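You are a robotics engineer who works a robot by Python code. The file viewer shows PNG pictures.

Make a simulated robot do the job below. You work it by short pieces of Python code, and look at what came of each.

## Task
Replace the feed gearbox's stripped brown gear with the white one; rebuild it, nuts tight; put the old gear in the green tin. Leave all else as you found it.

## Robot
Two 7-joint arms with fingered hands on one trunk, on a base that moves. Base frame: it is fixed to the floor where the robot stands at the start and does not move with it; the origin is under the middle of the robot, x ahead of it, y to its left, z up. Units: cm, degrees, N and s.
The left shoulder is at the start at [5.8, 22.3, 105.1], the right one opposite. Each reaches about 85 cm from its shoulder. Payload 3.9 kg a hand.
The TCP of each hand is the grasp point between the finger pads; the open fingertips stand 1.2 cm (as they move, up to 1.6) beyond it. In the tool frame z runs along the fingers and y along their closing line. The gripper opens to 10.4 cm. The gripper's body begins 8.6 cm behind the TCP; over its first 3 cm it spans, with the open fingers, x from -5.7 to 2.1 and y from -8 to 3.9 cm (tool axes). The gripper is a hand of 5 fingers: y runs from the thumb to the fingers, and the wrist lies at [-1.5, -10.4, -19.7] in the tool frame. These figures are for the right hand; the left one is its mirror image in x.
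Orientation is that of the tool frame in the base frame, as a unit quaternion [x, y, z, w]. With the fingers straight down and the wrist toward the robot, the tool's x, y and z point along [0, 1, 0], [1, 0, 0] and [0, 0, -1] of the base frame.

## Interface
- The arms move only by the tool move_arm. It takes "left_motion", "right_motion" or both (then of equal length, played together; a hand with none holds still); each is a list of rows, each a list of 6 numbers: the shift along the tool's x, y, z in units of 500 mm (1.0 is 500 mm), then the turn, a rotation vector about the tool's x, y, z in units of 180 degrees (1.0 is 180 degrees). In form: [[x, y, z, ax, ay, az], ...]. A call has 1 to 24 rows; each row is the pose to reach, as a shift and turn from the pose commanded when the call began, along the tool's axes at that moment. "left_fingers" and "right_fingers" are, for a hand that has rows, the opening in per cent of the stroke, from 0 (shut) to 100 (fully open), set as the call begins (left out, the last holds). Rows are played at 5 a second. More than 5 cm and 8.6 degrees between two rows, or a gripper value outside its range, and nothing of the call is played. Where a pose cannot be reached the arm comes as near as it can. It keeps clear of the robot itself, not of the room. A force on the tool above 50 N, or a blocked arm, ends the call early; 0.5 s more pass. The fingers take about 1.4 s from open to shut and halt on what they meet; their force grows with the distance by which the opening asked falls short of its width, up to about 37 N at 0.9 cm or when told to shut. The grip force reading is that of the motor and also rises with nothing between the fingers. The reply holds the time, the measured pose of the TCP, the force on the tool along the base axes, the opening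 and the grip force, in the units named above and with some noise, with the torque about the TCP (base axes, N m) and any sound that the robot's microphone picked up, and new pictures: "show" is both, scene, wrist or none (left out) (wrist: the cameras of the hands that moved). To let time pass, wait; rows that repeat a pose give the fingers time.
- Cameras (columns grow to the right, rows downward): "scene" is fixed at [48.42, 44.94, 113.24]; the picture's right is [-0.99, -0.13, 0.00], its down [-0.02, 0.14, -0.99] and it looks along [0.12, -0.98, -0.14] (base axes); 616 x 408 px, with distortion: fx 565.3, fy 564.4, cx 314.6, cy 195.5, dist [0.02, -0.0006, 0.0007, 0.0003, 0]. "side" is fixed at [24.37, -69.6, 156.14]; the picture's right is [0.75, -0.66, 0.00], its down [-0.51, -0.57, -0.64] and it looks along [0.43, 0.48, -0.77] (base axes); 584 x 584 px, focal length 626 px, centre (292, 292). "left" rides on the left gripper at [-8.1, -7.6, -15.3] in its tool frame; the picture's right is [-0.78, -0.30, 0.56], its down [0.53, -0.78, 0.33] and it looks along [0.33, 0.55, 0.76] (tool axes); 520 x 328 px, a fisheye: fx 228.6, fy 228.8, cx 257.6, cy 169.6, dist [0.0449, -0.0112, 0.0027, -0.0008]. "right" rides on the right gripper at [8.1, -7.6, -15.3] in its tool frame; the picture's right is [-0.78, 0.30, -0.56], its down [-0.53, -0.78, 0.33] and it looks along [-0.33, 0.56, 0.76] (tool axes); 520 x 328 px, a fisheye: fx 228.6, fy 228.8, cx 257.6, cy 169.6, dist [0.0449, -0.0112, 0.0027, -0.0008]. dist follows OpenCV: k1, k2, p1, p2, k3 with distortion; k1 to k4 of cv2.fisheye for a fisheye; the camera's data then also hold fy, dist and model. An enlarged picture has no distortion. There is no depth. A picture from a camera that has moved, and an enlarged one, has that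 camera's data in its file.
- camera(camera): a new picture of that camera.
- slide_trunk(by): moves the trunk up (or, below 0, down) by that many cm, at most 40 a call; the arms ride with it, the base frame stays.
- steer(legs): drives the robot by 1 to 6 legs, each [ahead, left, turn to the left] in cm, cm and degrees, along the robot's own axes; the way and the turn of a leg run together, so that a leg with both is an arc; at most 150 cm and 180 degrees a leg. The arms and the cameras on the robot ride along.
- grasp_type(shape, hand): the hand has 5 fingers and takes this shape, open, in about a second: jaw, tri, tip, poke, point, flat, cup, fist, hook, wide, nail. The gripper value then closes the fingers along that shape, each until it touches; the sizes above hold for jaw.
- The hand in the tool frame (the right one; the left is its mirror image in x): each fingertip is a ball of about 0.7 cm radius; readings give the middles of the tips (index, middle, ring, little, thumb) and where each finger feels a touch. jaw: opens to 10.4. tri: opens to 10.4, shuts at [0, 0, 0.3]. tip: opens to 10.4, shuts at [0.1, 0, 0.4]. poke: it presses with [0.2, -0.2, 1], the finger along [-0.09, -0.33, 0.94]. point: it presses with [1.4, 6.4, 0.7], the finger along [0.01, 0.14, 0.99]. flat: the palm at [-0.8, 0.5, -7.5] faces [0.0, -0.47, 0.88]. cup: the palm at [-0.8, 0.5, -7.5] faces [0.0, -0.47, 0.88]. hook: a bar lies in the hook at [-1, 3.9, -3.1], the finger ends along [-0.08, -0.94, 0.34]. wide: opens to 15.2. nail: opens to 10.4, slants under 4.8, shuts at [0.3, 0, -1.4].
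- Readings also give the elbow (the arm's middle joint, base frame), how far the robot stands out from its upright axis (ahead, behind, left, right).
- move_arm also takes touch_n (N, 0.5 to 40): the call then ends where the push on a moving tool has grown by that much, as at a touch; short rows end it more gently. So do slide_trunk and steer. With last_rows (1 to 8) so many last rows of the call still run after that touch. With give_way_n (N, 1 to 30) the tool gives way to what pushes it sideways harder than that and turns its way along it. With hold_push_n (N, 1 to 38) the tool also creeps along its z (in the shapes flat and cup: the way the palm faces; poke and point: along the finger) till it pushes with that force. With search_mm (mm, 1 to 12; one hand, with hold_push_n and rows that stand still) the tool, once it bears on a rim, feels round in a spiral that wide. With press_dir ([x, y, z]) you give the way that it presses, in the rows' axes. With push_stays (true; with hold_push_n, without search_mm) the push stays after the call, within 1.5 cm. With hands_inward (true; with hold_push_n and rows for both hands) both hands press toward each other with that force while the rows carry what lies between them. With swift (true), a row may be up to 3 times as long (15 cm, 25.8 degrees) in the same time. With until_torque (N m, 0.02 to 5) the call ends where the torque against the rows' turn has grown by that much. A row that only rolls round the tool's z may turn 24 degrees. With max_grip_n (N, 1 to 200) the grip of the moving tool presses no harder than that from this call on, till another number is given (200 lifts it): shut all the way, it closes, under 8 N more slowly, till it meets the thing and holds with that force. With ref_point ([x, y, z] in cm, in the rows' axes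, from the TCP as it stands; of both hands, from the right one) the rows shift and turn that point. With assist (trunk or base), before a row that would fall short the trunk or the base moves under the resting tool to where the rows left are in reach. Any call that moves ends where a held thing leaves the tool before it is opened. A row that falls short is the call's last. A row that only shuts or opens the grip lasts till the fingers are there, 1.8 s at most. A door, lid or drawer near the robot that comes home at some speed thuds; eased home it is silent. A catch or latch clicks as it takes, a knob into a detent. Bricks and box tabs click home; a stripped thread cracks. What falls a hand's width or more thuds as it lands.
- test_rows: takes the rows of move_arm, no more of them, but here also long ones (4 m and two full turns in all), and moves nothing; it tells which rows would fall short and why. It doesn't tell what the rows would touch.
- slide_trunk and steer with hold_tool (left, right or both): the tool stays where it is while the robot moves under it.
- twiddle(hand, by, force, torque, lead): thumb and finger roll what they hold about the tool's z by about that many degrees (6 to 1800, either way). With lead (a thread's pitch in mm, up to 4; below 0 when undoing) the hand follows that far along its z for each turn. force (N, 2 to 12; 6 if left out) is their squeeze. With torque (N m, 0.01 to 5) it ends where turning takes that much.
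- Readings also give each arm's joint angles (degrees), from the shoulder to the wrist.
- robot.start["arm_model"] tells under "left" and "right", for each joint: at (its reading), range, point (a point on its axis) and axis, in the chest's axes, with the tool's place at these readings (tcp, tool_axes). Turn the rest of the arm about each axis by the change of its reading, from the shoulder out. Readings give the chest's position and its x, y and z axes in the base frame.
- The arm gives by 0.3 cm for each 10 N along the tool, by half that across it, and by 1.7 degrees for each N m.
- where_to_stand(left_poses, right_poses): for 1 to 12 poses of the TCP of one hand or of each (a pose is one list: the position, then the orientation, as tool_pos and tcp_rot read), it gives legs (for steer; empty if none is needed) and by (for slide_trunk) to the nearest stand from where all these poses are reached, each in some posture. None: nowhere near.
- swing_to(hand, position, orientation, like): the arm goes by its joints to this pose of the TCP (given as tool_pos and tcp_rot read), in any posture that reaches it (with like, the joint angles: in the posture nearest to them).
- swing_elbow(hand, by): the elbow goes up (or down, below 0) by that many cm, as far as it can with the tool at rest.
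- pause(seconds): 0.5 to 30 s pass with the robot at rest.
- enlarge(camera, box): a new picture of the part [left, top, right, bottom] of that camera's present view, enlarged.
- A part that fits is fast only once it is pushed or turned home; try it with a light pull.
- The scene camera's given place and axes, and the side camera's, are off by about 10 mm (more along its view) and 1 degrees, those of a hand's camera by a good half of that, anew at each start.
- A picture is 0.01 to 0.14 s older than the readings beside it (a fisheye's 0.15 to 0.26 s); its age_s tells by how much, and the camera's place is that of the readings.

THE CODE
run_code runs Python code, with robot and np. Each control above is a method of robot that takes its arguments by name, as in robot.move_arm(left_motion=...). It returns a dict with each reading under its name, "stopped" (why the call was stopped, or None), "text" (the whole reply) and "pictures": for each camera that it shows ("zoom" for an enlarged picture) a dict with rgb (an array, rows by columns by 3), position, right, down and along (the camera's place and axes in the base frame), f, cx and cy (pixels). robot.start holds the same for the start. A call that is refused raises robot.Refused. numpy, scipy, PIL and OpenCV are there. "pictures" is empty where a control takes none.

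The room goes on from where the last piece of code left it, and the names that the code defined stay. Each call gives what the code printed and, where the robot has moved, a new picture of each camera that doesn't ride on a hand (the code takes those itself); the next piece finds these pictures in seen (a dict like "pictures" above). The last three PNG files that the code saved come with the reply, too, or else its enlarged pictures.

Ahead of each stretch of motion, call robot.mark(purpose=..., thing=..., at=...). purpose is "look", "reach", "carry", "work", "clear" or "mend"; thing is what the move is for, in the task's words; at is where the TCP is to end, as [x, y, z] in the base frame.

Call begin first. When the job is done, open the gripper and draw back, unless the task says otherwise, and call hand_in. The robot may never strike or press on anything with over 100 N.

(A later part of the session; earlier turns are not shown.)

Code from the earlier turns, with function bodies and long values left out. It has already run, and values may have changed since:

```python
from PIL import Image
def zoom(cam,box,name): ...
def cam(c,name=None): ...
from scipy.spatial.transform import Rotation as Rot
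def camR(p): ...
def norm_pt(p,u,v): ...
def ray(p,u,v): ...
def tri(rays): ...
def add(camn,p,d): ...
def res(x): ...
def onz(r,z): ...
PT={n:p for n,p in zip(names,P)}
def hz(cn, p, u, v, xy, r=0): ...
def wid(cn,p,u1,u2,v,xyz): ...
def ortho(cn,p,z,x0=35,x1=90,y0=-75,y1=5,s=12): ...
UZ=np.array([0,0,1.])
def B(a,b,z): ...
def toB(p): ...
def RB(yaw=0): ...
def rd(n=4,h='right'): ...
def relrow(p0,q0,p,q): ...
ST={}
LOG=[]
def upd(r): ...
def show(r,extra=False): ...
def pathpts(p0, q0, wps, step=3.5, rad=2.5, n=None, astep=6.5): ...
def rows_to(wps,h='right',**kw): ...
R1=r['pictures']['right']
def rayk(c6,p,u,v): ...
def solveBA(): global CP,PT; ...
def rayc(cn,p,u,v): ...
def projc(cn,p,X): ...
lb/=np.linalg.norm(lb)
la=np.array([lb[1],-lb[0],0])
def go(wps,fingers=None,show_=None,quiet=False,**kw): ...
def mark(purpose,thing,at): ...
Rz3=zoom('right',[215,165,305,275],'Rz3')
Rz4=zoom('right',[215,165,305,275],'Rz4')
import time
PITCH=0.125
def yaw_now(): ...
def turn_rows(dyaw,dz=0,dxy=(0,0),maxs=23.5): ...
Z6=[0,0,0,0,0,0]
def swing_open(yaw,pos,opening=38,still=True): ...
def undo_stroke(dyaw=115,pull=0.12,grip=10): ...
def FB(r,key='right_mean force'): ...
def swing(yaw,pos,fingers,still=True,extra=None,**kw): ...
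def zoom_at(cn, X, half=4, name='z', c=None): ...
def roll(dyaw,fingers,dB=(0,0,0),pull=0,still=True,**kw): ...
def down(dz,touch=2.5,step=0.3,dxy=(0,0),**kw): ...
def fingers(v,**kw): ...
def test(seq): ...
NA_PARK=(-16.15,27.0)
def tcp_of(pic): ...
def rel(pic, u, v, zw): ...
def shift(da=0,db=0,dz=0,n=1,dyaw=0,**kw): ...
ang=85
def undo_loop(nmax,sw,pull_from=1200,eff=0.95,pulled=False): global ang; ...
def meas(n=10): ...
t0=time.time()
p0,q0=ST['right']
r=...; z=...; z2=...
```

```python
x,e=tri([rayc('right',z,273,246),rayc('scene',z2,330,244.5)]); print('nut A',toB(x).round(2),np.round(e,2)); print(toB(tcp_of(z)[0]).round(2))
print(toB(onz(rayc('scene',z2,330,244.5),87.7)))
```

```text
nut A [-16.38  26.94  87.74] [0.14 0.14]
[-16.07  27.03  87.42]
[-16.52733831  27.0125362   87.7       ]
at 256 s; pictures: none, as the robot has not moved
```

```python
add('right',z,dict(pA=(273,246))); add('scene',z2,dict(pA=(330,244.5)))
def sync():
    # average the reply's reading with the picture's
    pic=robot.camera(camera='right')['pictures']['right']; p,q=tcp_of(pic); r=ST['r']
    ST['right']=((p+np.array(r['right_tool_pos']))/2,Rot.from_quat([q.as_quat(),r['right_tcp_rot']]).mean())
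    return np.r_[toB(ST['right'][0]),np.degrees((ST['right'][1]*RB().inv()).as_rotvec())].round(2)
mark('clear','far nut of the gearbox',B(-13,22,97))
r=fingers(42)
zA=zoom('right',[225,180,295,260],'z')
p0,q0=ST['right']
r=go([(p0+[0,0,5],q0),(B(-12,20,98),RB(25))],rad=3)
mark('reach','top plate of the gearbox',B(0.1,0.2,98.5))
r=upd(robot.grasp_type(shape='tri',hand='right')); show(r,True)
r=go([B(-3,5,100.5),B(0.1,0.2,98.5)],fingers=46,rad=5); show(r,True); print(sync())
Y1=zoom_at('right',B(0,0,95.3),9,'Y1'); z2=zoom_at('scene',B(0,0,97),6,'z2')
```

```text
t 257.3 stop: None | B [-16.07  27.02  87.54] rot [-0.1  0.2 44.6] F [-0.  -0.2  0.2] T [-0.02, 0.0, 0.01] w 4.37 g 0.2
    {'right_mean force': [0.27, 0.23, 0.11], "right joints allow a turn about the tool's z of": [10.0, -40.0]}
z (520, 520, 3) {'position': array([ 45.33,  -3.74, 102.62]), 'right': array([ 0.6512, -0.5148,  0.5577]), 'down': array([-0.3963, -0.8573, -0.3286]), 'along': array([ 0.6473, -0.007 , -0.7622]), 'f': 1397.8, 'cx': 244.2, 'cy': -63.6, 'age_s': 0.182}
t 259.0 stop: None | B [-11.91  19.85  97.84] rot [-0.2  0.3 24.9] F [ 0.4 -0.2  0.2] T [-0.02, -0.03, 0.0] w 4.35 g 0.1
    {"right joints allow a turn about the tool's z of": [30.0, -80.0]}
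t 259.9 stop: None | B [-11.93  19.89  97.85] rot [-0.1  0.2 25. ] F [ 0.4 -0.1 -0.1] T [0.02, 0.02, -0.02] w 9.55 g 0.1
    {'right_fingertips': [[0.82, 5.88, 0.28], [-0.92, 5.6, 0.5], [-2.49, -0.73, -5.47], [-3.68, -0.76, -6.17], [-0.03, -5.92, 0.28]], 'right_joint angles': [-47.7, 141.1, 68.9, 97.9, 86.9, -61.5, 50.3]}
t 262.7 stop: None | B [-2.000e-02  2.400e-01  9.825e+01] rot [0.3 0.1 0.2] F [0.5 0.5 0.6] T [0.0, 0.02, 0.01] w 4.71 g 0.1
    {"right joints allow a turn about the tool's z of": [50.0, -80.0]}
t 262.7 stop: None | B [-2.000e-02  2.400e-01  9.825e+01] rot [0.3 0.1 0.2] F [0.5 0.5 0.6] T [0.0, 0.02, 0.01] w 4.71 g 0.1
    {'right_fingertips': [[0.82, 2.99, 0.44], [-0.91, 3.05, 0.43], [-2.49, -0.73, -5.47], [-3.65, -0.82, -6.21], [0.03, -3.26, 0.27]], 'right_joint angles': [-50.0, 131.0, 64.8, 75.8, 85.8, -64.2, 41.5], "right joints allow a turn about the tool's z of": [50.0, -80.0]}
[-3.000e-02  2.400e-01  9.835e+01  3.700e-01  1.200e-01  2.400e-01]
at 263 s; pictures: scene, side, z.png, Y1.png, z2.png
```

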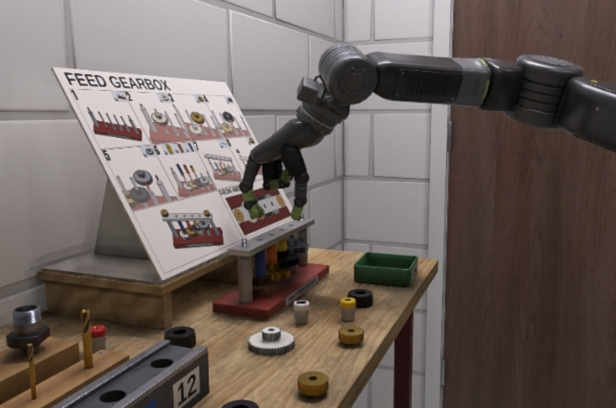

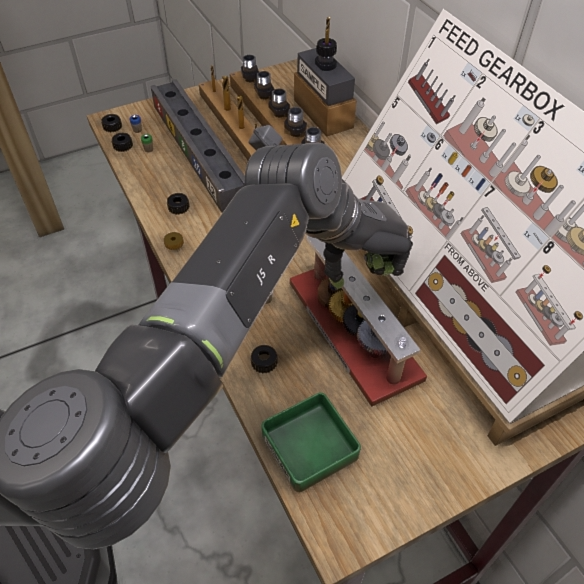

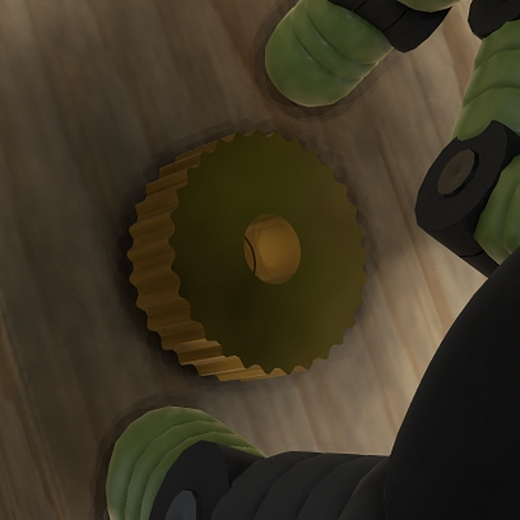

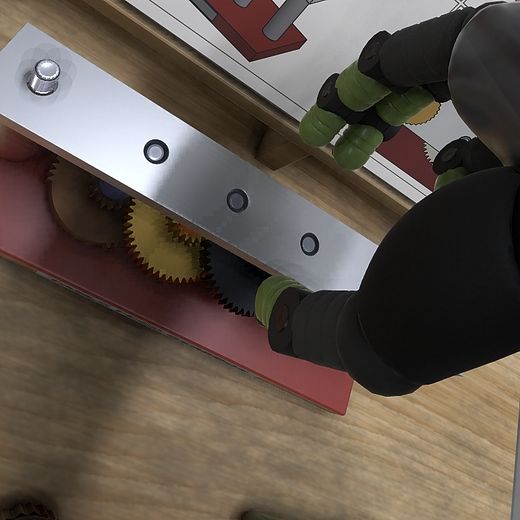

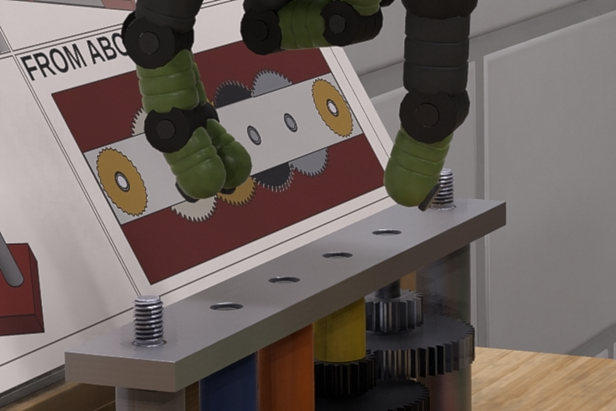

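```python
for k,(u,v) in dict(h1=(156,151.5),h2=(238,200.5),h3=(310,244),pBL=(28,22)).items(): print(k,[x.round(2) for x in rel(Y1,u,v,95.3)])
print('stud top',hz('scene',z2,148.5,299,PT['nA']),hz('scene',z2,442,172,PT['nB']),'stud d',wid('scene',z2,134,163,320,PT['nA']))
p,q=ST['right']; ft=np.array(ST['r']['right_fingertips'])
print(projc('scene',z2,[p+q.apply(ft[i]) for i in (0,1,4)]).round(1), projc('right',Y1,[p+q.apply(ft[i]) for i in (0,1,4)]).round(1))
```

```text
h1 [array([6.00e-02, 5.44e+00, 9.53e+01]), array([ 0.1 ,  5.2 , -3.15]), array([5.18, 0.14, 3.19])]
h2 [array([9.00e-02, 1.78e+00, 9.53e+01]), array([ 0.13,  1.54, -3.15]), array([1.52, 0.15, 3.16])]
h3 [array([ 0.1 , -1.86, 95.3 ]), array([ 0.14, -2.1 , -3.15]), array([-2.12,  0.13,  3.14])]
pBL [array([ 1.65, 11.42, 95.3 ]), array([ 1.69, 11.18, -3.15]), array([11.15,  1.77,  3.22])]
stud top 96.44145482577721 96.42063772048417 stud d 0.7451143645560797
[[201.8 179. ]
 [226.9 168.9]
 [410.4 180.6]] [[313.2 132.2]
 [347.2 154.3]
 [274.4 302.3]]
at 263 s; pictures: none, as the robot has not moved
```

```python
CMD=[ST['right'][0].copy(),ST['right'][1]]
def cmdB(): return np.r_[toB(CMD[0]),np.degrees((CMD[1]*RB().inv()).as_rotvec())].round(2)
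def play(poses,fingers=None,pre=0,post=0,quiet=False,**kw):
    p0,q0=CMD
    rows=[Z6]*pre+[relrow(p0,q0,p,q) for p,q in poses]
    rows+=[rows[-1]]*post
    if fingers is not None: kw['right_fingers']=fingers
    r=upd(robot.move_arm(right_motion=rows,**kw))
    pl,ql=(poses[-1] if poses else (p0,q0))
    pl=np.array(pl,float)
    if r['stopped'] or 'hold_push_n' in kw:
        pm,qm=ST['right']
        if np.linalg.norm((pl-p0)[:2])<0.02 and (ql*q0.inv()).magnitude()<1e-3 and 'search_mm' not in kw and 'give_way_n' not in kw: CMD[:]=[np.r_[pl[:2],pm[2]],ql]
        elif 'search_mm' in kw or 'give_way_n' in kw or r['stopped']: CMD[:]=[pm.copy(),qm]
        else: CMD[:]=[np.r_[pl[:2],pm[2]],ql]
    else: CMD[:]=[pl,ql]
    if not quiet: rep(r)
    return r
def rep(r):
    p,q=ST['right']; ft=np.array(r['right_fingertips'])
    tc=r.get('right_touch'); 
    print('t',r['t'],'cmd',cmdB()[[0,1,2,5]],'meas',toB(p).round(2),np.degrees((q*RB().inv()).as_rotvec()).round(1),'F',FB(r).round(1),'T',(np.array([la,lb,UZ])@np.array(r['right_ft_torque'])).round(2),'w',r['right_gripper_width'],'g',r['right_grasp_force'],'' if not r['stopped'] else 'STOP '+r['stopped'][:150])
    if tc: print('      touch',tc)
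    for k in r:
        if not k.startswith(('left','right','stopped')) and k not in ('text','t','pictures','trunk travel left (down, up)','robot x, y, heading','stands out','chest position','chest axes'): print('      ',k,r[k])
def mv(wps,fingers=None,**kw):
    pk={k:kw.pop(k) for k in ('step','rad','n') if k in kw}
    wps=[w if isinstance(w,tuple) else (w,RB()) for w in wps]
    return play(pathpts(CMD[0],CMD[1],wps,**pk),fingers,**kw)
def vert(dz,step=0.4,**kw):
    n=int(min(22,max(1,np.ceil(abs(dz)/step))))
    return play([(CMD[0]+UZ*dz*(i+1)/n,CMD[1]) for i in range(n)],**kw)
def grip(v,**kw): return play([],fingers=v,pre=1,**kw)
def tips(): print(ST['r']['right_fingertips'])
PL=np.array([0.22,-0.02,95.25])
r=mv([B(PL[0],PL[1],97),B(*PL)],n=4)
r=grip(0,max_grip_n=16); tips()
Y2=zoom_at('right',B(0,3,95.3),9,'Y2'); z2=zoom_at('scene',B(0,0,96),6,'z2')
```

```text
t 263.8 cmd [ 2.200e-01 -2.000e-02  9.525e+01 -0.000e+00] meas [ 2.200e-01 -7.000e-02  9.542e+01] [-0.2  0.1 -0.2] F [0.4 0.2 0.6] T [ 0.01  0.   -0.03] w 4.71 g 0.1 
t 265.1 cmd [ 2.200e-01 -2.000e-02  9.525e+01 -0.000e+00] meas [ 2.100e-01 -5.000e-02  9.541e+01] [-0.2  0.1 -0.2] F [0.2 0.2 0.1] T [-0.02  0.    0.  ] w 2.92 g 16.0 
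      touch [[0.87, 1.56, 0.46], [-0.89, 1.53, 0.19], None, None, [0.07, -1.69, 0.26]]
[[0.88, 1.95, 0.38], [-0.88, 2.06, 0.25], [-2.47, -0.66, -5.69], [-3.58, -0.85, -6.31], [-0.07, -2.19, 0.26]]
at 265 s; pictures: scene, side, Y2.png, z2.png
```

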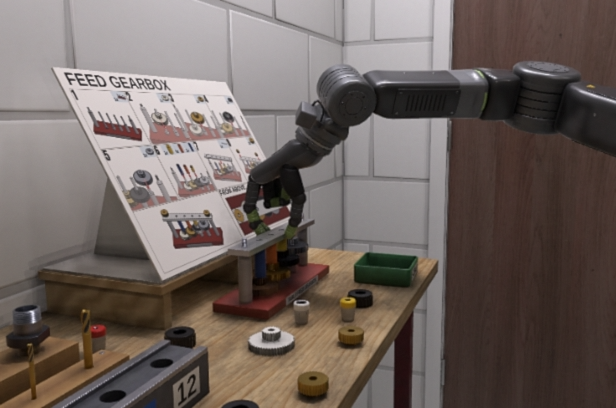

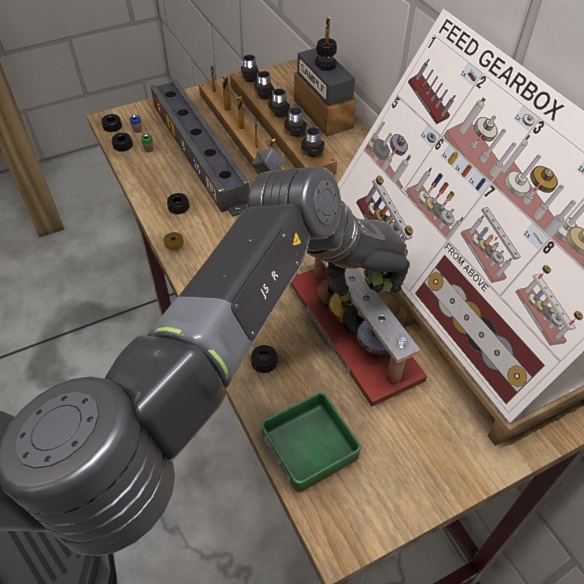

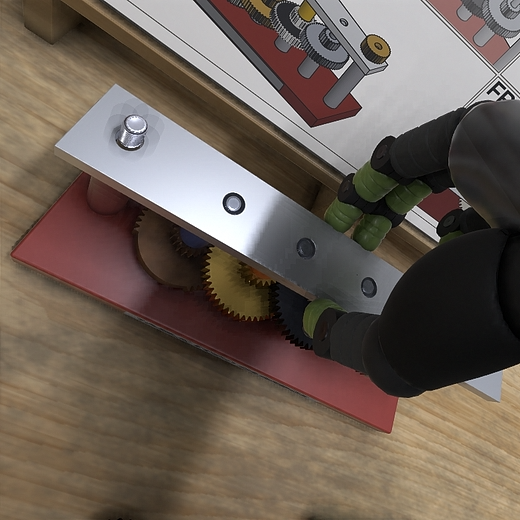

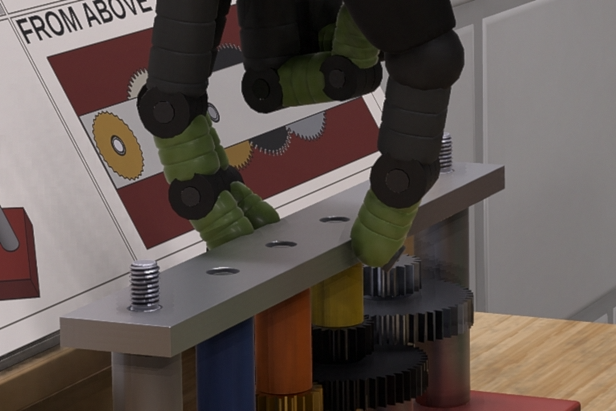

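```python
def zb(cn,box,name=None):
    p=robot.enlarge(camera=cn,box=box)['pictures']['zoom']; p['box']=box
    if name: Image.fromarray(p['rgb']).save(name+'.png')
    return p
REF={}
BXP=[[95,85,205,195],[180,150,300,270],[290,230,380,320]]
REF['plate_on']=[zb('right',b) for b in BXP]
REF['plate_on_scene']=zb('scene',[222,200,325,269])
mark('carry','top plate of the gearbox',B(-16.1,20.8,88.6))
r=vert(2.6,step=0.33,touch_n=9,post=2)
REF['plate_up']=[zb('right',b) for b in BXP]
def pair(a,b,name): Image.fromarray(np.hstack([a['rgb'],b['rgb']])).save(name+'.png')
pair(REF['plate_on'][0],REF['plate_up'][0],'p0'); pair(REF['plate_on'][1],REF['plate_up'][1],'p1')
z2=zb('scene',[222,200,325,269]); pair(REF['plate_on_scene'],z2,'p2')
```

```text
t 267.3 cmd [ 2.200e-01 -2.000e-02  9.785e+01 -0.000e+00] meas [3.000e-01 7.000e-02 9.792e+01] [-0.2  0.  -0.2] F [-0.   0.2 -1.5] T [ 0.05 -0.02  0.  ] w 2.76 g 16.0 
      touch [[0.92, 1.46, 0.43], [-0.92, 1.56, 0.29], None, None, [-0.07, -1.68, 0.27]]
at 267 s; pictures: scene, side, p0.png, p1.png, p2.png
```

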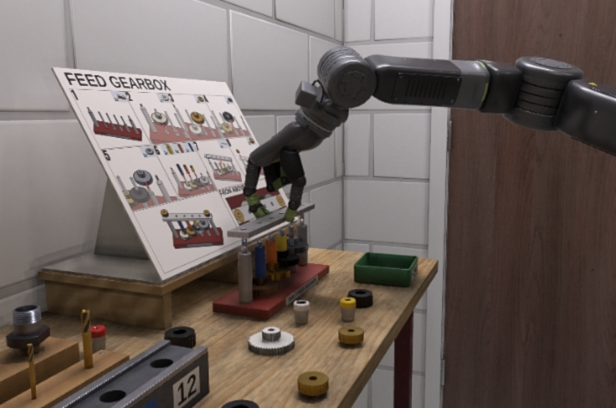

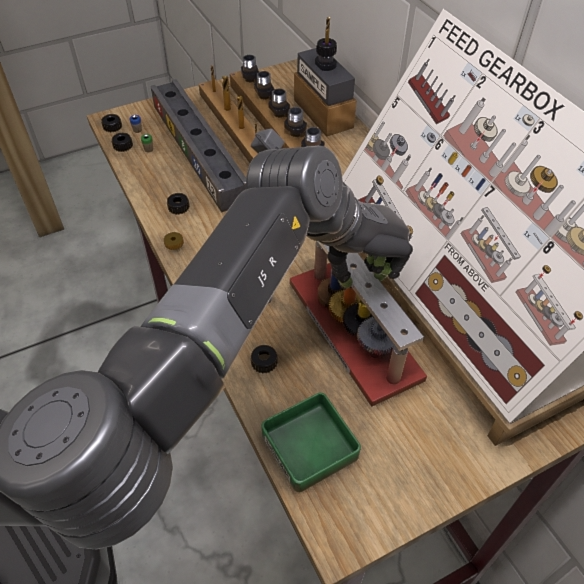

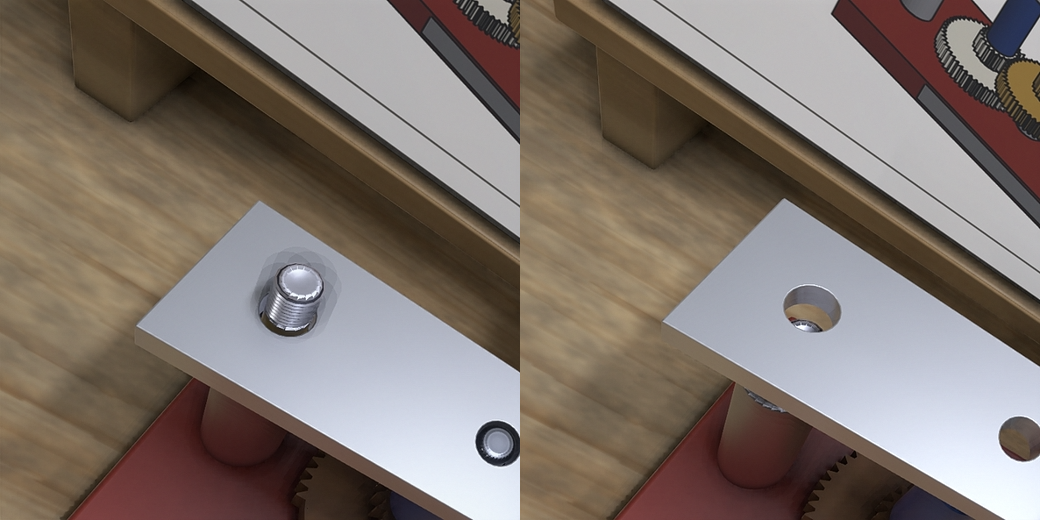

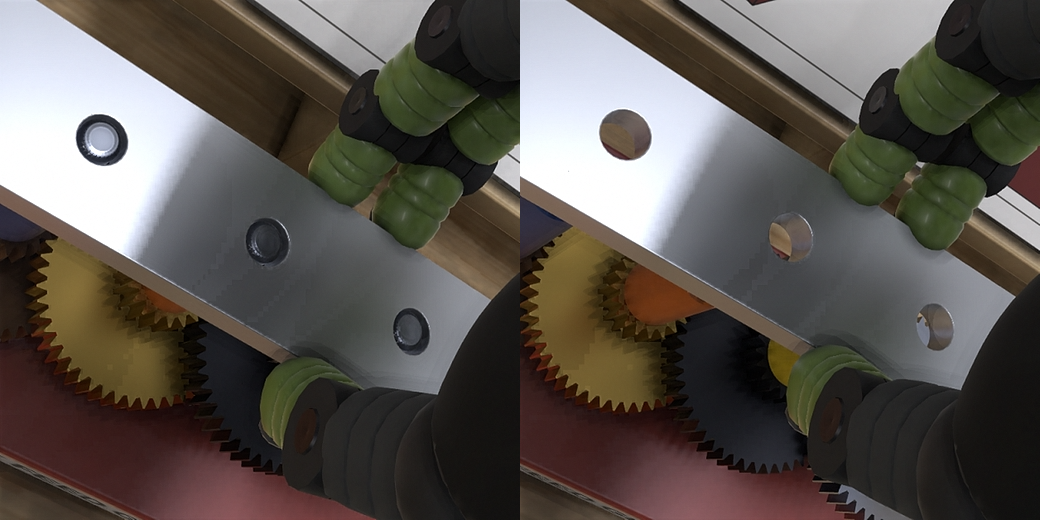

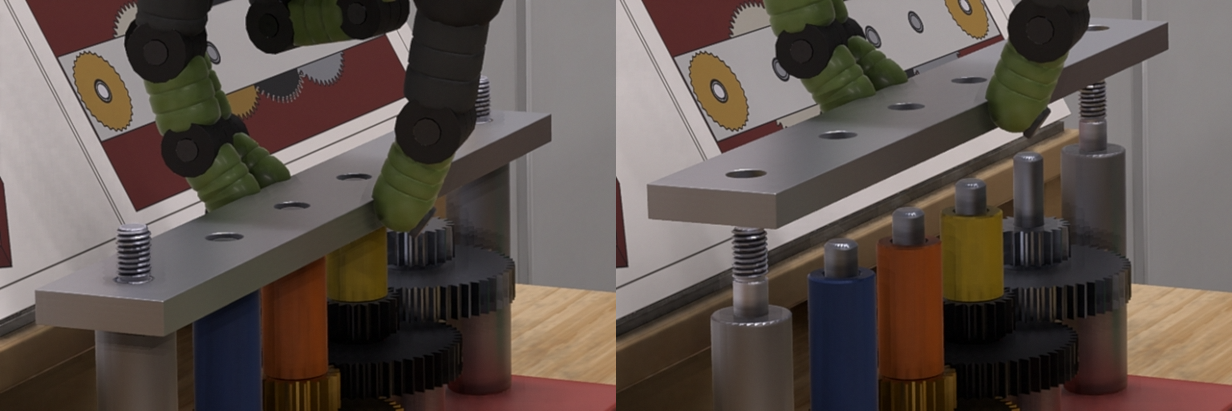

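```python
PLP=np.array([-15.9,20.8])
r=mv([B(0,0,100),B(-13,15,98),B(*PLP,94),B(*PLP,89.6)],rad=4,step=3)
z=zb('right',[80,60,340,320],'z'); z2=zoom_at('scene',B(*PLP,88),7,'z2')
```

```text
t 271.5 cmd [-15.9  20.8  89.6  -0. ] meas [-15.72  20.91  89.29] [-0.3  0.2 -0.2] F [ 0.1 -0.2 -1.9] T [-0.   -0.02  0.  ] w 2.76 g 16.1 
      touch [[0.92, 1.47, 0.37], [-0.96, 1.5, 0.24], None, None, [0.08, -1.68, 0.29]]
at 271 s; pictures: scene, side, z.png, z2.png
```

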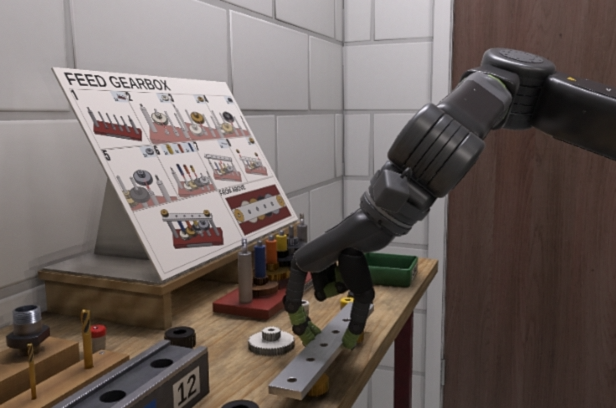

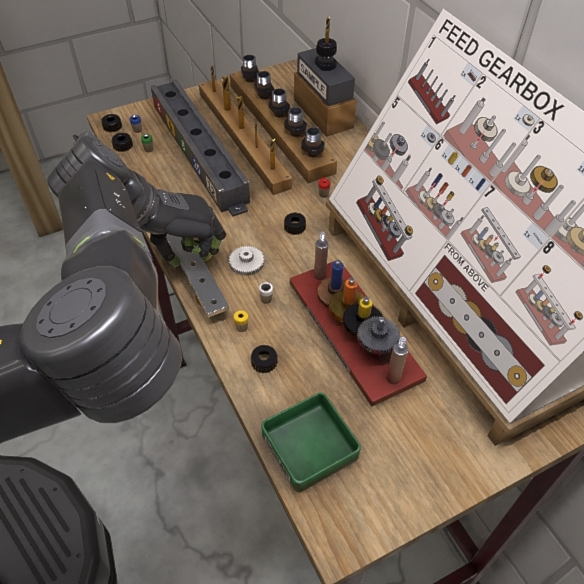

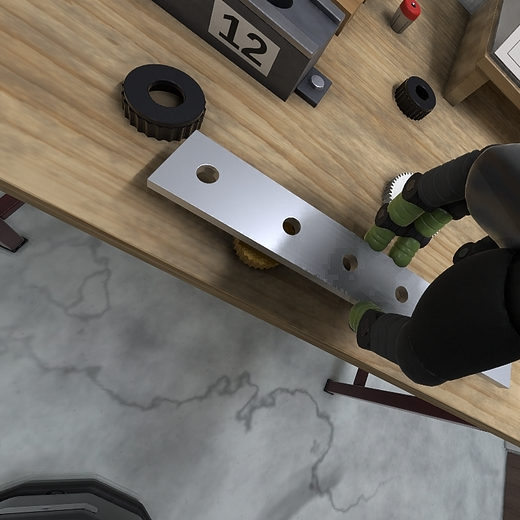

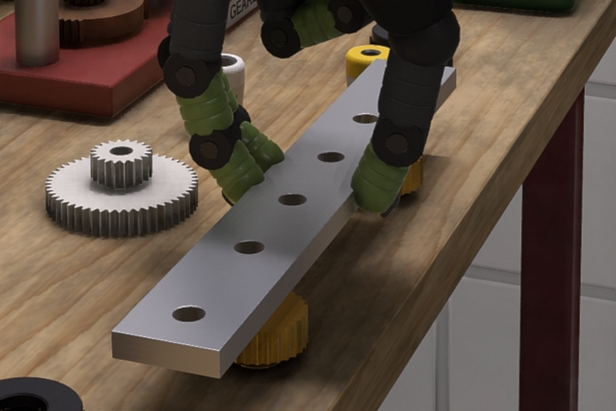

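```python
for zz in (89.2,89.3,89.4):
    print(zz,[toB(onz(rayc('scene',z2,u,v),zz)).round(2)[:2] for u,v in [(189,314),(249,247),(292,199.5),(331,156.5),(366,118)]])
print([rel(z,u,v,89.3)[0].round(2)[:2] for u,v in [(207.5,174),(292,226),(350,262),(402,294)]])
```

```text
89.2 [array([-16.07,  30.82]), array([-16.02,  26.3 ]), array([-16.  ,  22.62]), array([-15.98,  18.87]), array([-15.96,  15.12])]
89.3 [array([-16.15,  31.  ]), array([-16.11,  26.51]), array([-16.08,  22.84]), array([-16.06,  19.11]), array([-16.04,  15.37])]
89.4 [array([-16.23,  31.18]), array([-16.19,  26.71]), array([-16.17,  23.06]), array([-16.14,  19.34]), array([-16.13,  15.62])]
[array([-15.97,  30.97]), array([-15.93,  26.58]), array([-15.91,  23.  ]), array([-15.87,  19.3 ])]
at 271 s; pictures: none, as the robot has not moved
```

```python
PLP=np.array([-16.15,20.65])
r=mv([B(*PLP,89.2)],n=1,quiet=True)
r=vert(-1.0,step=0.2,touch_n=2.5)
zpl=zb('right',[80,60,340,320],'z'); z2=zoom_at('scene',B(*PLP,88),7,'z2')
```

```text
t 273.9 cmd [-16.15  20.65  88.58  -0.  ] meas [-16.06  20.8   88.58] [-0.3  0.2 -0.2] F [ 0.9  0.6 -0.5] T [-0.   -0.03  0.02] w 2.58 g 15.7 STOP stopped in row 5 (right hand): the force on the tool changed by as much as was asked; the commanded pose now lies on the row's line, as far along as t
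      touch [[0.82, 1.52, 0.38], [-0.79, 1.46, 0.38], None, None, [0.03, -1.65, 0.3]]
at 274 s; pictures: scene, side, z.png, z2.png
```

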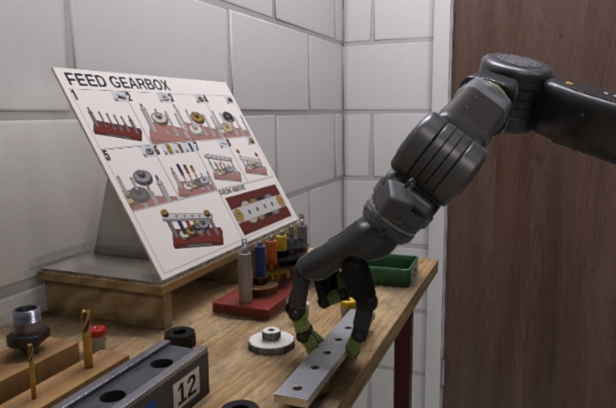

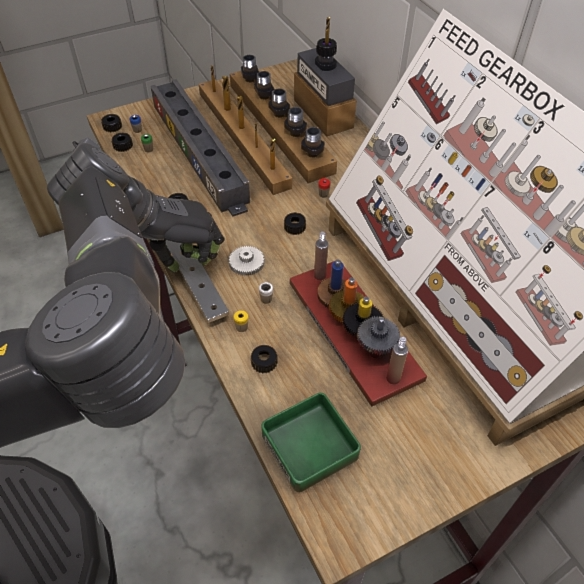

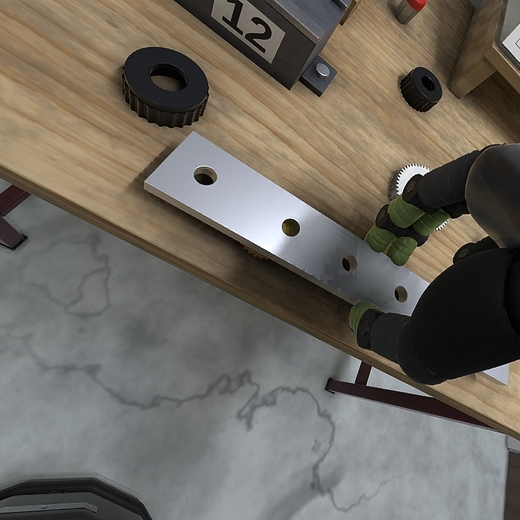

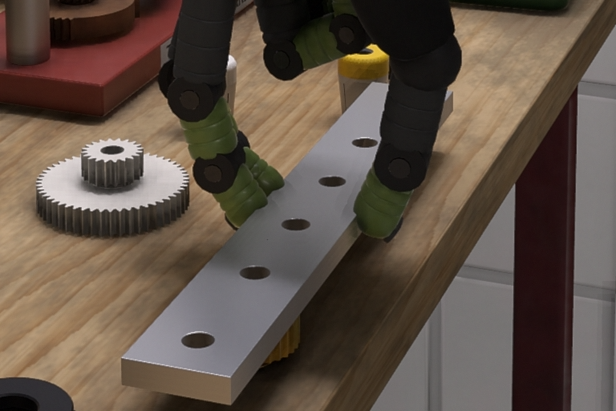

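```python
PARK={'plate':cmdB()[:3].copy()}
sc=zb('scene',[222,200,325,269],'sc')
mark('clear','top plate of the gearbox',B(*PLP,93))
r=grip(43)
zpl2=zb('right',[80,60,340,320],'z')
SH={1:5.44,2:1.80,3:-1.84,4:-5.46}
mark('reach','yellow spacer',B(0.11,SH[3]+.03,94.05))
r=mv([B(*PLP,95),B(-6,4,100),B(0.11,SH[3]+.03,99.5),B(0.11,SH[3]+.03,96.8)],rad=4,step=3,fingers=43)
Y3=zb('right',[150,130,310,290],'Y3')
test([(B(-1.5,-22.2,99),0),(B(-1.5,-22.2,88),0),(B(-15.3,-22,88),0),(B(-8,-3,88),0)])
```

```text
t 275.4 cmd [-16.15  20.65  88.58  -0.  ] meas [-16.06  20.82  88.55] [-0.3  0.2 -0.2] F [-0.2 -0.  -0.2] T [0.01 0.   0.01] w 4.49 g 0.1 
t 279.7 cmd [ 0.11 -1.81 96.8  -0.  ] meas [ 0.21 -1.8  96.98] [-0.2  0.1 -0.2] F [ 0.1  0.2 -0.2] T [-0.01  0.01  0.01] w 4.49 g 0.1 
every row is in reach
at 280 s; pictures: scene, side, sc.png, z.png, Y3.png
```

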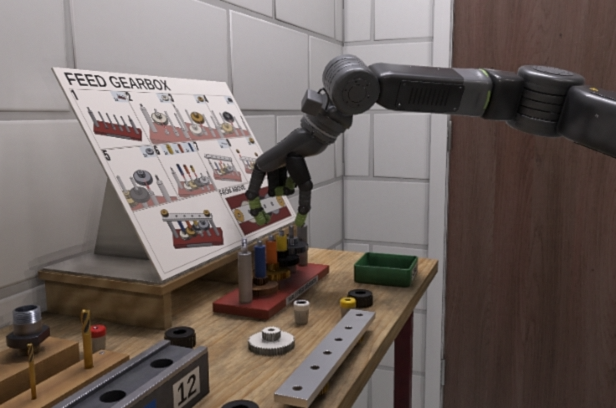

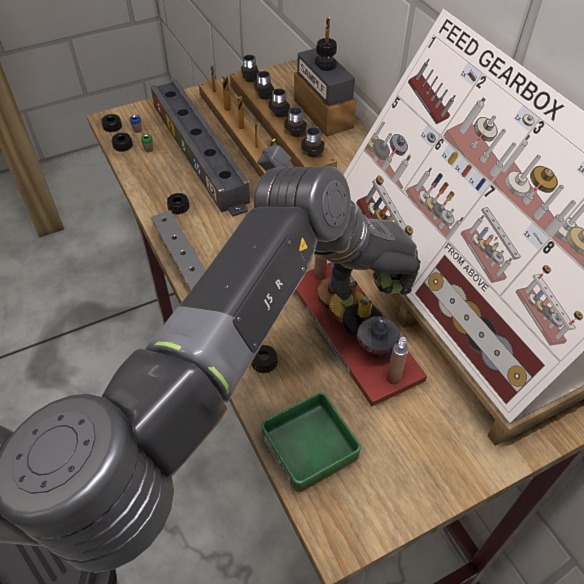

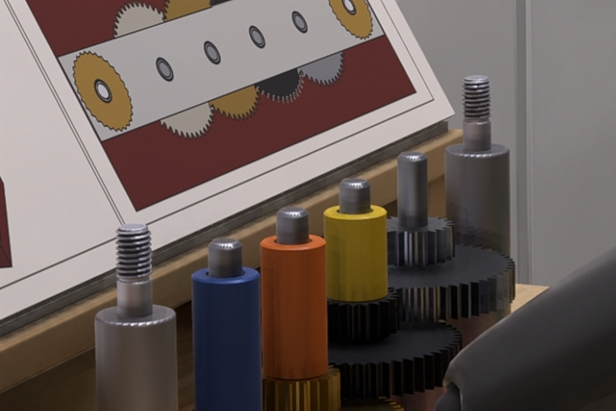

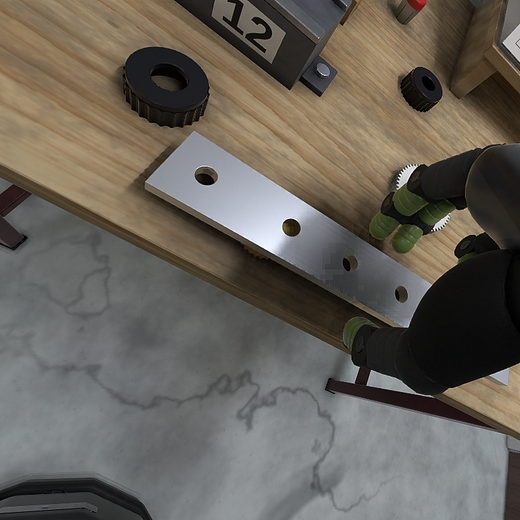

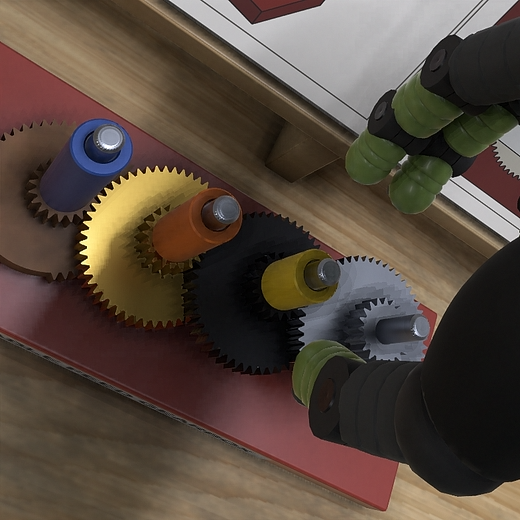

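```python
for k,(u,v) in dict(h1=(225.5,243),h2=(292,211),h3=(354,181),h4=(412,155)).items(): print(k,round(hz('scene',sc,u,v,PT[k]),2))
print('spacer tops',hz('scene',sc,225.5,275,PT['h1']),hz('scene',sc,292,242,PT['h2']),hz('scene',sc,355,211,PT['h3']),'post top',hz('scene',sc,135,315,PT['nA']))
print('shaft d',wid('scene',sc,397,427,180,PT['h4']))
for k,(u,v) in dict(h1=(109,137),h2=(226,209),h3=(328,270),h4=(419,326)).items(): print(k,[x.round(2) for x in rel(Y3,u,v,95.2)])
print(toB(tcp_of(Y3)[0]))
```

```text
h1 95.15
h2 95.16
h3 95.19
h4 95.16
spacer tops 94.3767811619602 94.38556034348777 94.40608727371858 post top 94.46356591688689
shaft d 0.7915832571503996
h1 [array([ 0.18,  5.49, 95.2 ]), array([ 0.  ,  7.25, -1.9 ]), array([ 7.25, -0.02,  1.89])]
h2 [array([ 0.16,  1.86, 95.2 ]), array([-0.02,  3.62, -1.9 ]), array([ 3.62, -0.03,  1.9 ])]
h3 [array([ 0.19, -1.74, 95.2 ]), array([ 0.01,  0.02, -1.9 ]), array([0.02, 0.01, 1.9 ])]
h4 [array([ 0.17, -5.4 , 95.2 ]), array([-0.01, -3.64, -1.9 ]), array([-3.64,  0.  ,  1.91])]
[ 0.18319797 -1.76084756 97.10347541]
at 280 s; pictures: none, as the robot has not moved
```

```python
BXG=[225,180,295,260]
BXW=[150,130,310,290]
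ON={}
ON['yellow']=np.array([0.11,SH[3]+.05,93.85])
r=mv([B(*ON['yellow'])],fingers=28,n=4,pre=0)
r=grip(0,max_grip_n=10); tips()
REF['yellow_on']=zb('right',BXG); REF['yellow_on_w']=zb('right',BXW)
mark('carry','yellow spacer',B(-1.5,-15,88))
r=vert(3.8,step=0.55,touch_n=6)
REF['yellow_up']=zb('right',BXG); REF['yellow_up_w']=zb('right',BXW)
pair(REF['yellow_on'],REF['yellow_up'],'p0')
REF['yellow_up_s']=zb('scene',[222,190,325,259],'p2')
```

```text
t 281.0 cmd [ 0.11 -1.79 93.85 -0.  ] meas [ 0.32 -1.57 93.92] [-0.2  0.  -0.2] F [-0.   0.2  0.5] T [-0.02  0.03  0.02] w 2.81 g 0.0 
t 282.3 cmd [ 0.11 -1.79 93.85 -0.  ] meas [ 0.19 -1.59 93.9 ] [-0.2  0.1 -0.2] F [-0.5  0.2  0.3] T [-0.   -0.03 -0.02] w 0.74 g 6.5 
      touch [[0.52, 0.5, 0.38], [-0.72, 0.51, 0.34], None, None, [-0.09, -0.9, 0.29]]
[[0.97, 0.88, 0.34], [-0.98, 0.97, 0.36], [-2.48, -0.72, -5.62], [-3.57, -0.77, -6.37], [0.1, -1.38, 0.33]]
t 284.3 cmd [ 0.11 -1.79 97.65 -0.  ] meas [ 0.21 -1.88 97.82] [-0.2  0.  -0.3] F [-0.2 -0.9  0. ] T [ 0.04 -0.01 -0.01] w 0.75 g 10.2 
      touch [[0.42, 0.48, 0.43], [-0.72, 0.63, 0.35], None, None, [0.07, -0.67, 0.25]]
at 284 s; pictures: scene, side, p0.png, p2.png
```

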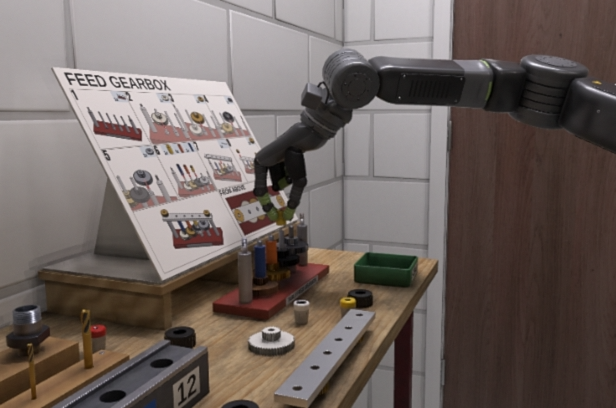

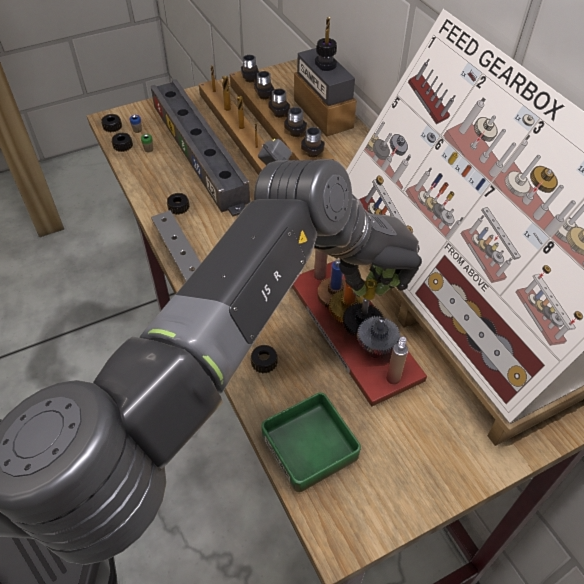

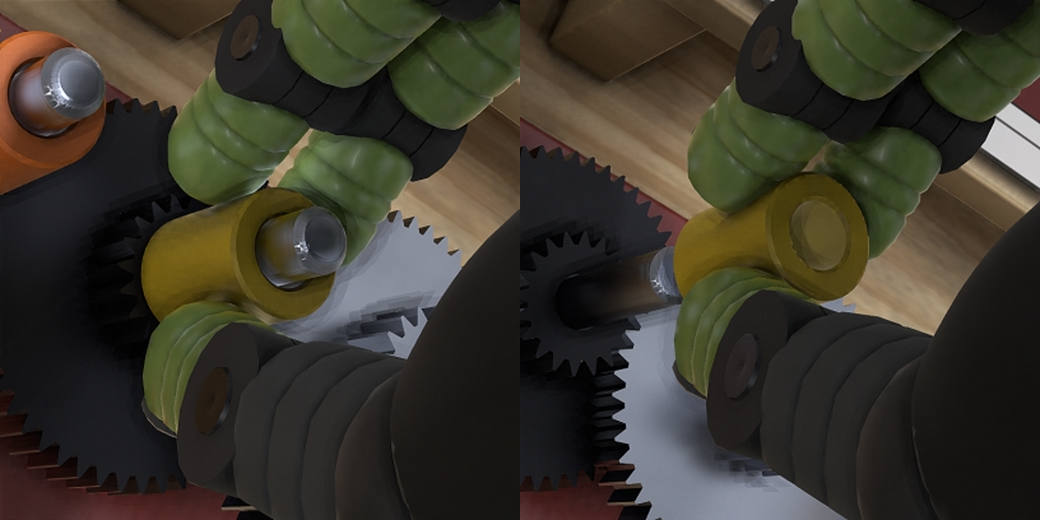

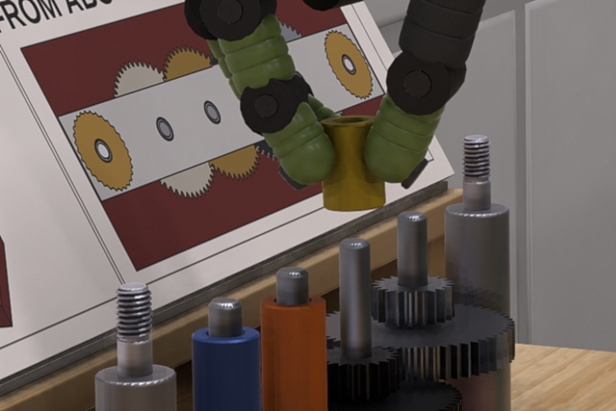

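```python
def setdown(name,ab,zexp,via,opening,touch=2.0,above=0.8,rad=3.5):
    r=mv(via+[B(*ab,zexp+above)],rad=rad,step=3.2)
    r=vert(-(above+0.6),step=0.25,touch_n=touch)
    PARK[name]=cmdB()[:3].copy()
    REF[name+'_dn']=zb('right',BXG)
    return r
r=setdown('yellow',(-1.5,-15.2),88.0,[B(0,-2,100.2),B(-1.5,-15.2,100.2)],28)
z2=zoom_at('side',B(-1.5,-15.2,88),5,'z2'); Image.fromarray(REF['yellow_dn']['rgb']).save('p0.png')
```

```text
t 286.9 cmd [ -1.5 -15.2  88.8  -0. ] meas [ -1.45 -15.43  88.75] [-0.  -0.2 -0.2] F [0.4 1.1 0.1] T [-0.01  0.01 -0.01] w 0.63 g 7.3 
      touch [[0.4, 0.55, 0.4], [-0.74, 0.62, 0.36], None, None, [-0.15, -0.81, 0.24]]
t 288.8 cmd [ -1.5  -15.2   87.76  -0.  ] meas [ -1.36 -15.24  87.76] [-0.2 -0.1 -0.2] F [-1.  -0.   0.3] T [-0.01  0.01 -0.01] w 0.88 g 9.5 STOP stopped in row 6 (right hand): the force on the tool changed by as much as was asked; the commanded pose now lies on the row's line, as far along as t
      touch [[0.4, 0.51, 0.32], [-0.68, 0.56, 0.34], None, None, [-0.12, -0.73, 0.34]]
at 289 s; pictures: scene, side, z2.png, p0.png
```

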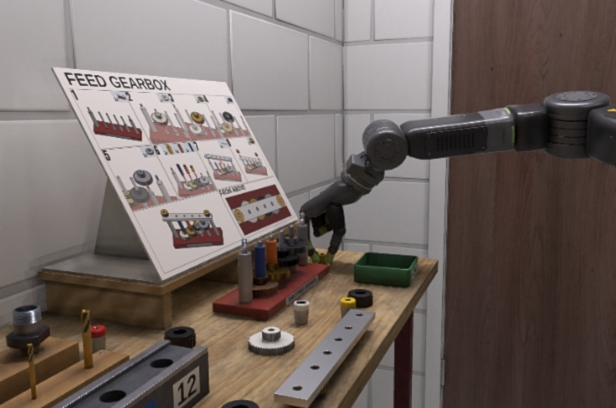

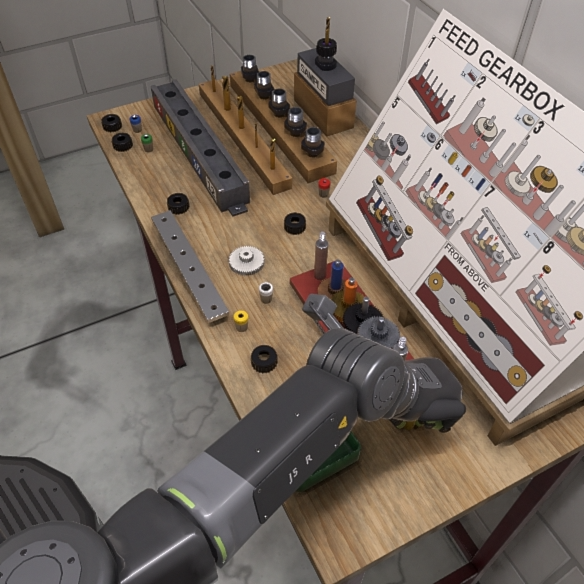

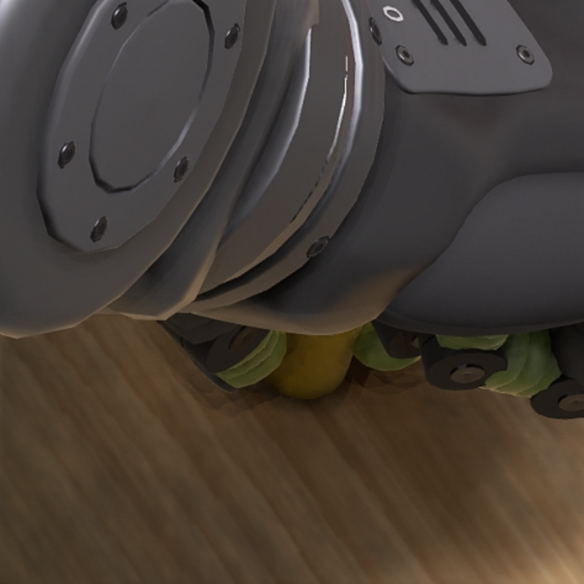

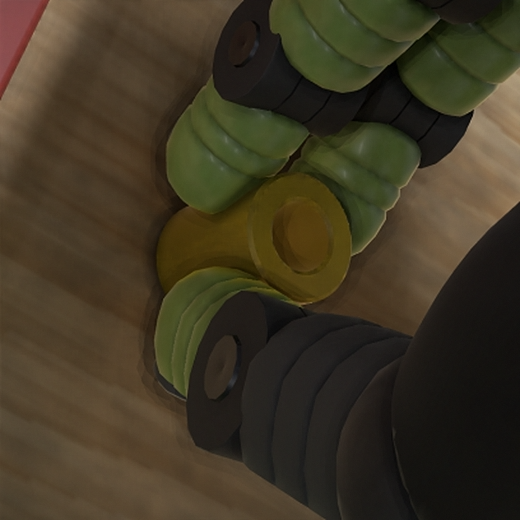

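```python
def letgo(name,thing,opening,at):
    mark('clear',thing,at)
    r=grip(opening); REF[name+'_rel']=zb('right',BXG); return r
def take_off(name,thing,tgt,via,opening,lift,gripv=0,force=10,to=None):
    ON[name]=np.array(tgt)
    mark('reach',thing,B(*tgt))
    r=mv(via+[B(tgt[0],tgt[1],98.5),B(*tgt)],fingers=opening,rad=2.5,step=3)
    if r['stopped']: return r
    REF[name+'_pre']=zb('right',BXG)
    r=grip(gripv,max_grip_n=force); tips()
    REF[name+'_on']=zb('right',BXG); REF[name+'_on_w']=zb('right',BXW)
    mark('carry',thing,to)
    r=vert(lift,step=0.6,touch_n=6)
    REF[name+'_up']=zb('right',BXG); REF[name+'_up_w']=zb('right',BXW)
    pair(REF[name+'_on'],REF[name+'_up'],'p0')
    REF[name+'_up_s']=zb('scene',[222,190,325,259],'p2')
    return r
r=letgo('yellow','yellow spacer',28,B(-1.5,-15.2,93))
Image.fromarray(REF['yellow_rel']['rgb']).save('p1.png')
r=take_off('orange','orange spacer',(0.0,SH[2]+.03,93.85),[B(-1.5,-15.2,99.5)],28,4.9,to=B(-1.5,-18.8,89))
```

```text
t 290.5 cmd [ -1.5  -15.2   87.76  -0.  ] meas [ -1.35 -15.23  87.75] [-0.  -0.2 -0.2] F [-0.1  0.1  0.2] T [0.02 0.03 0.  ] w 3.04 g 0.0 
t 293.8 cmd [-0.    1.83 93.85 -0.  ] meas [9.000e-02 1.790e+00 9.378e+01] [-0.2 -0.1 -0.2] F [ 0.1 -0.7  0.4] T [-0.01 -0.   -0.01] w 3.05 g 0.0 
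t 295.5 cmd [-0.    1.83 93.85 -0.  ] meas [ 0.1   1.8  93.79] [-0.2 -0.1 -0.2] F [ 0.3 -0.1  0.1] T [-0.01 -0.01  0.  ] w 0.74 g 4.6 
      touch [[0.73, 0.56, 0.4], [-0.4, 0.6, 0.37], None, None, [0.22, -0.76, 0.24]]
[[0.85, 1.06, 0.34], [-0.92, 0.95, 0.36], [-2.48, -0.72, -5.63], [-3.55, -0.76, -6.2], [0.04, -1.38, 0.29]]
t 298.1 cmd [-0.    1.83 98.75 -0.  ] meas [ 0.26  2.05 98.85] [-0.2 -0.1 -0.2] F [-0.3  0.2 -0.3] T [ 0.01  0.   -0.01] w 0.77 g 7.3 
      touch [[0.66, 0.74, 0.4], [-0.44, 0.47, 0.33], None, None, [0.09, -0.72, 0.28]]
at 298 s; pictures: scene, side, p1.png, p0.png, p2.png
```

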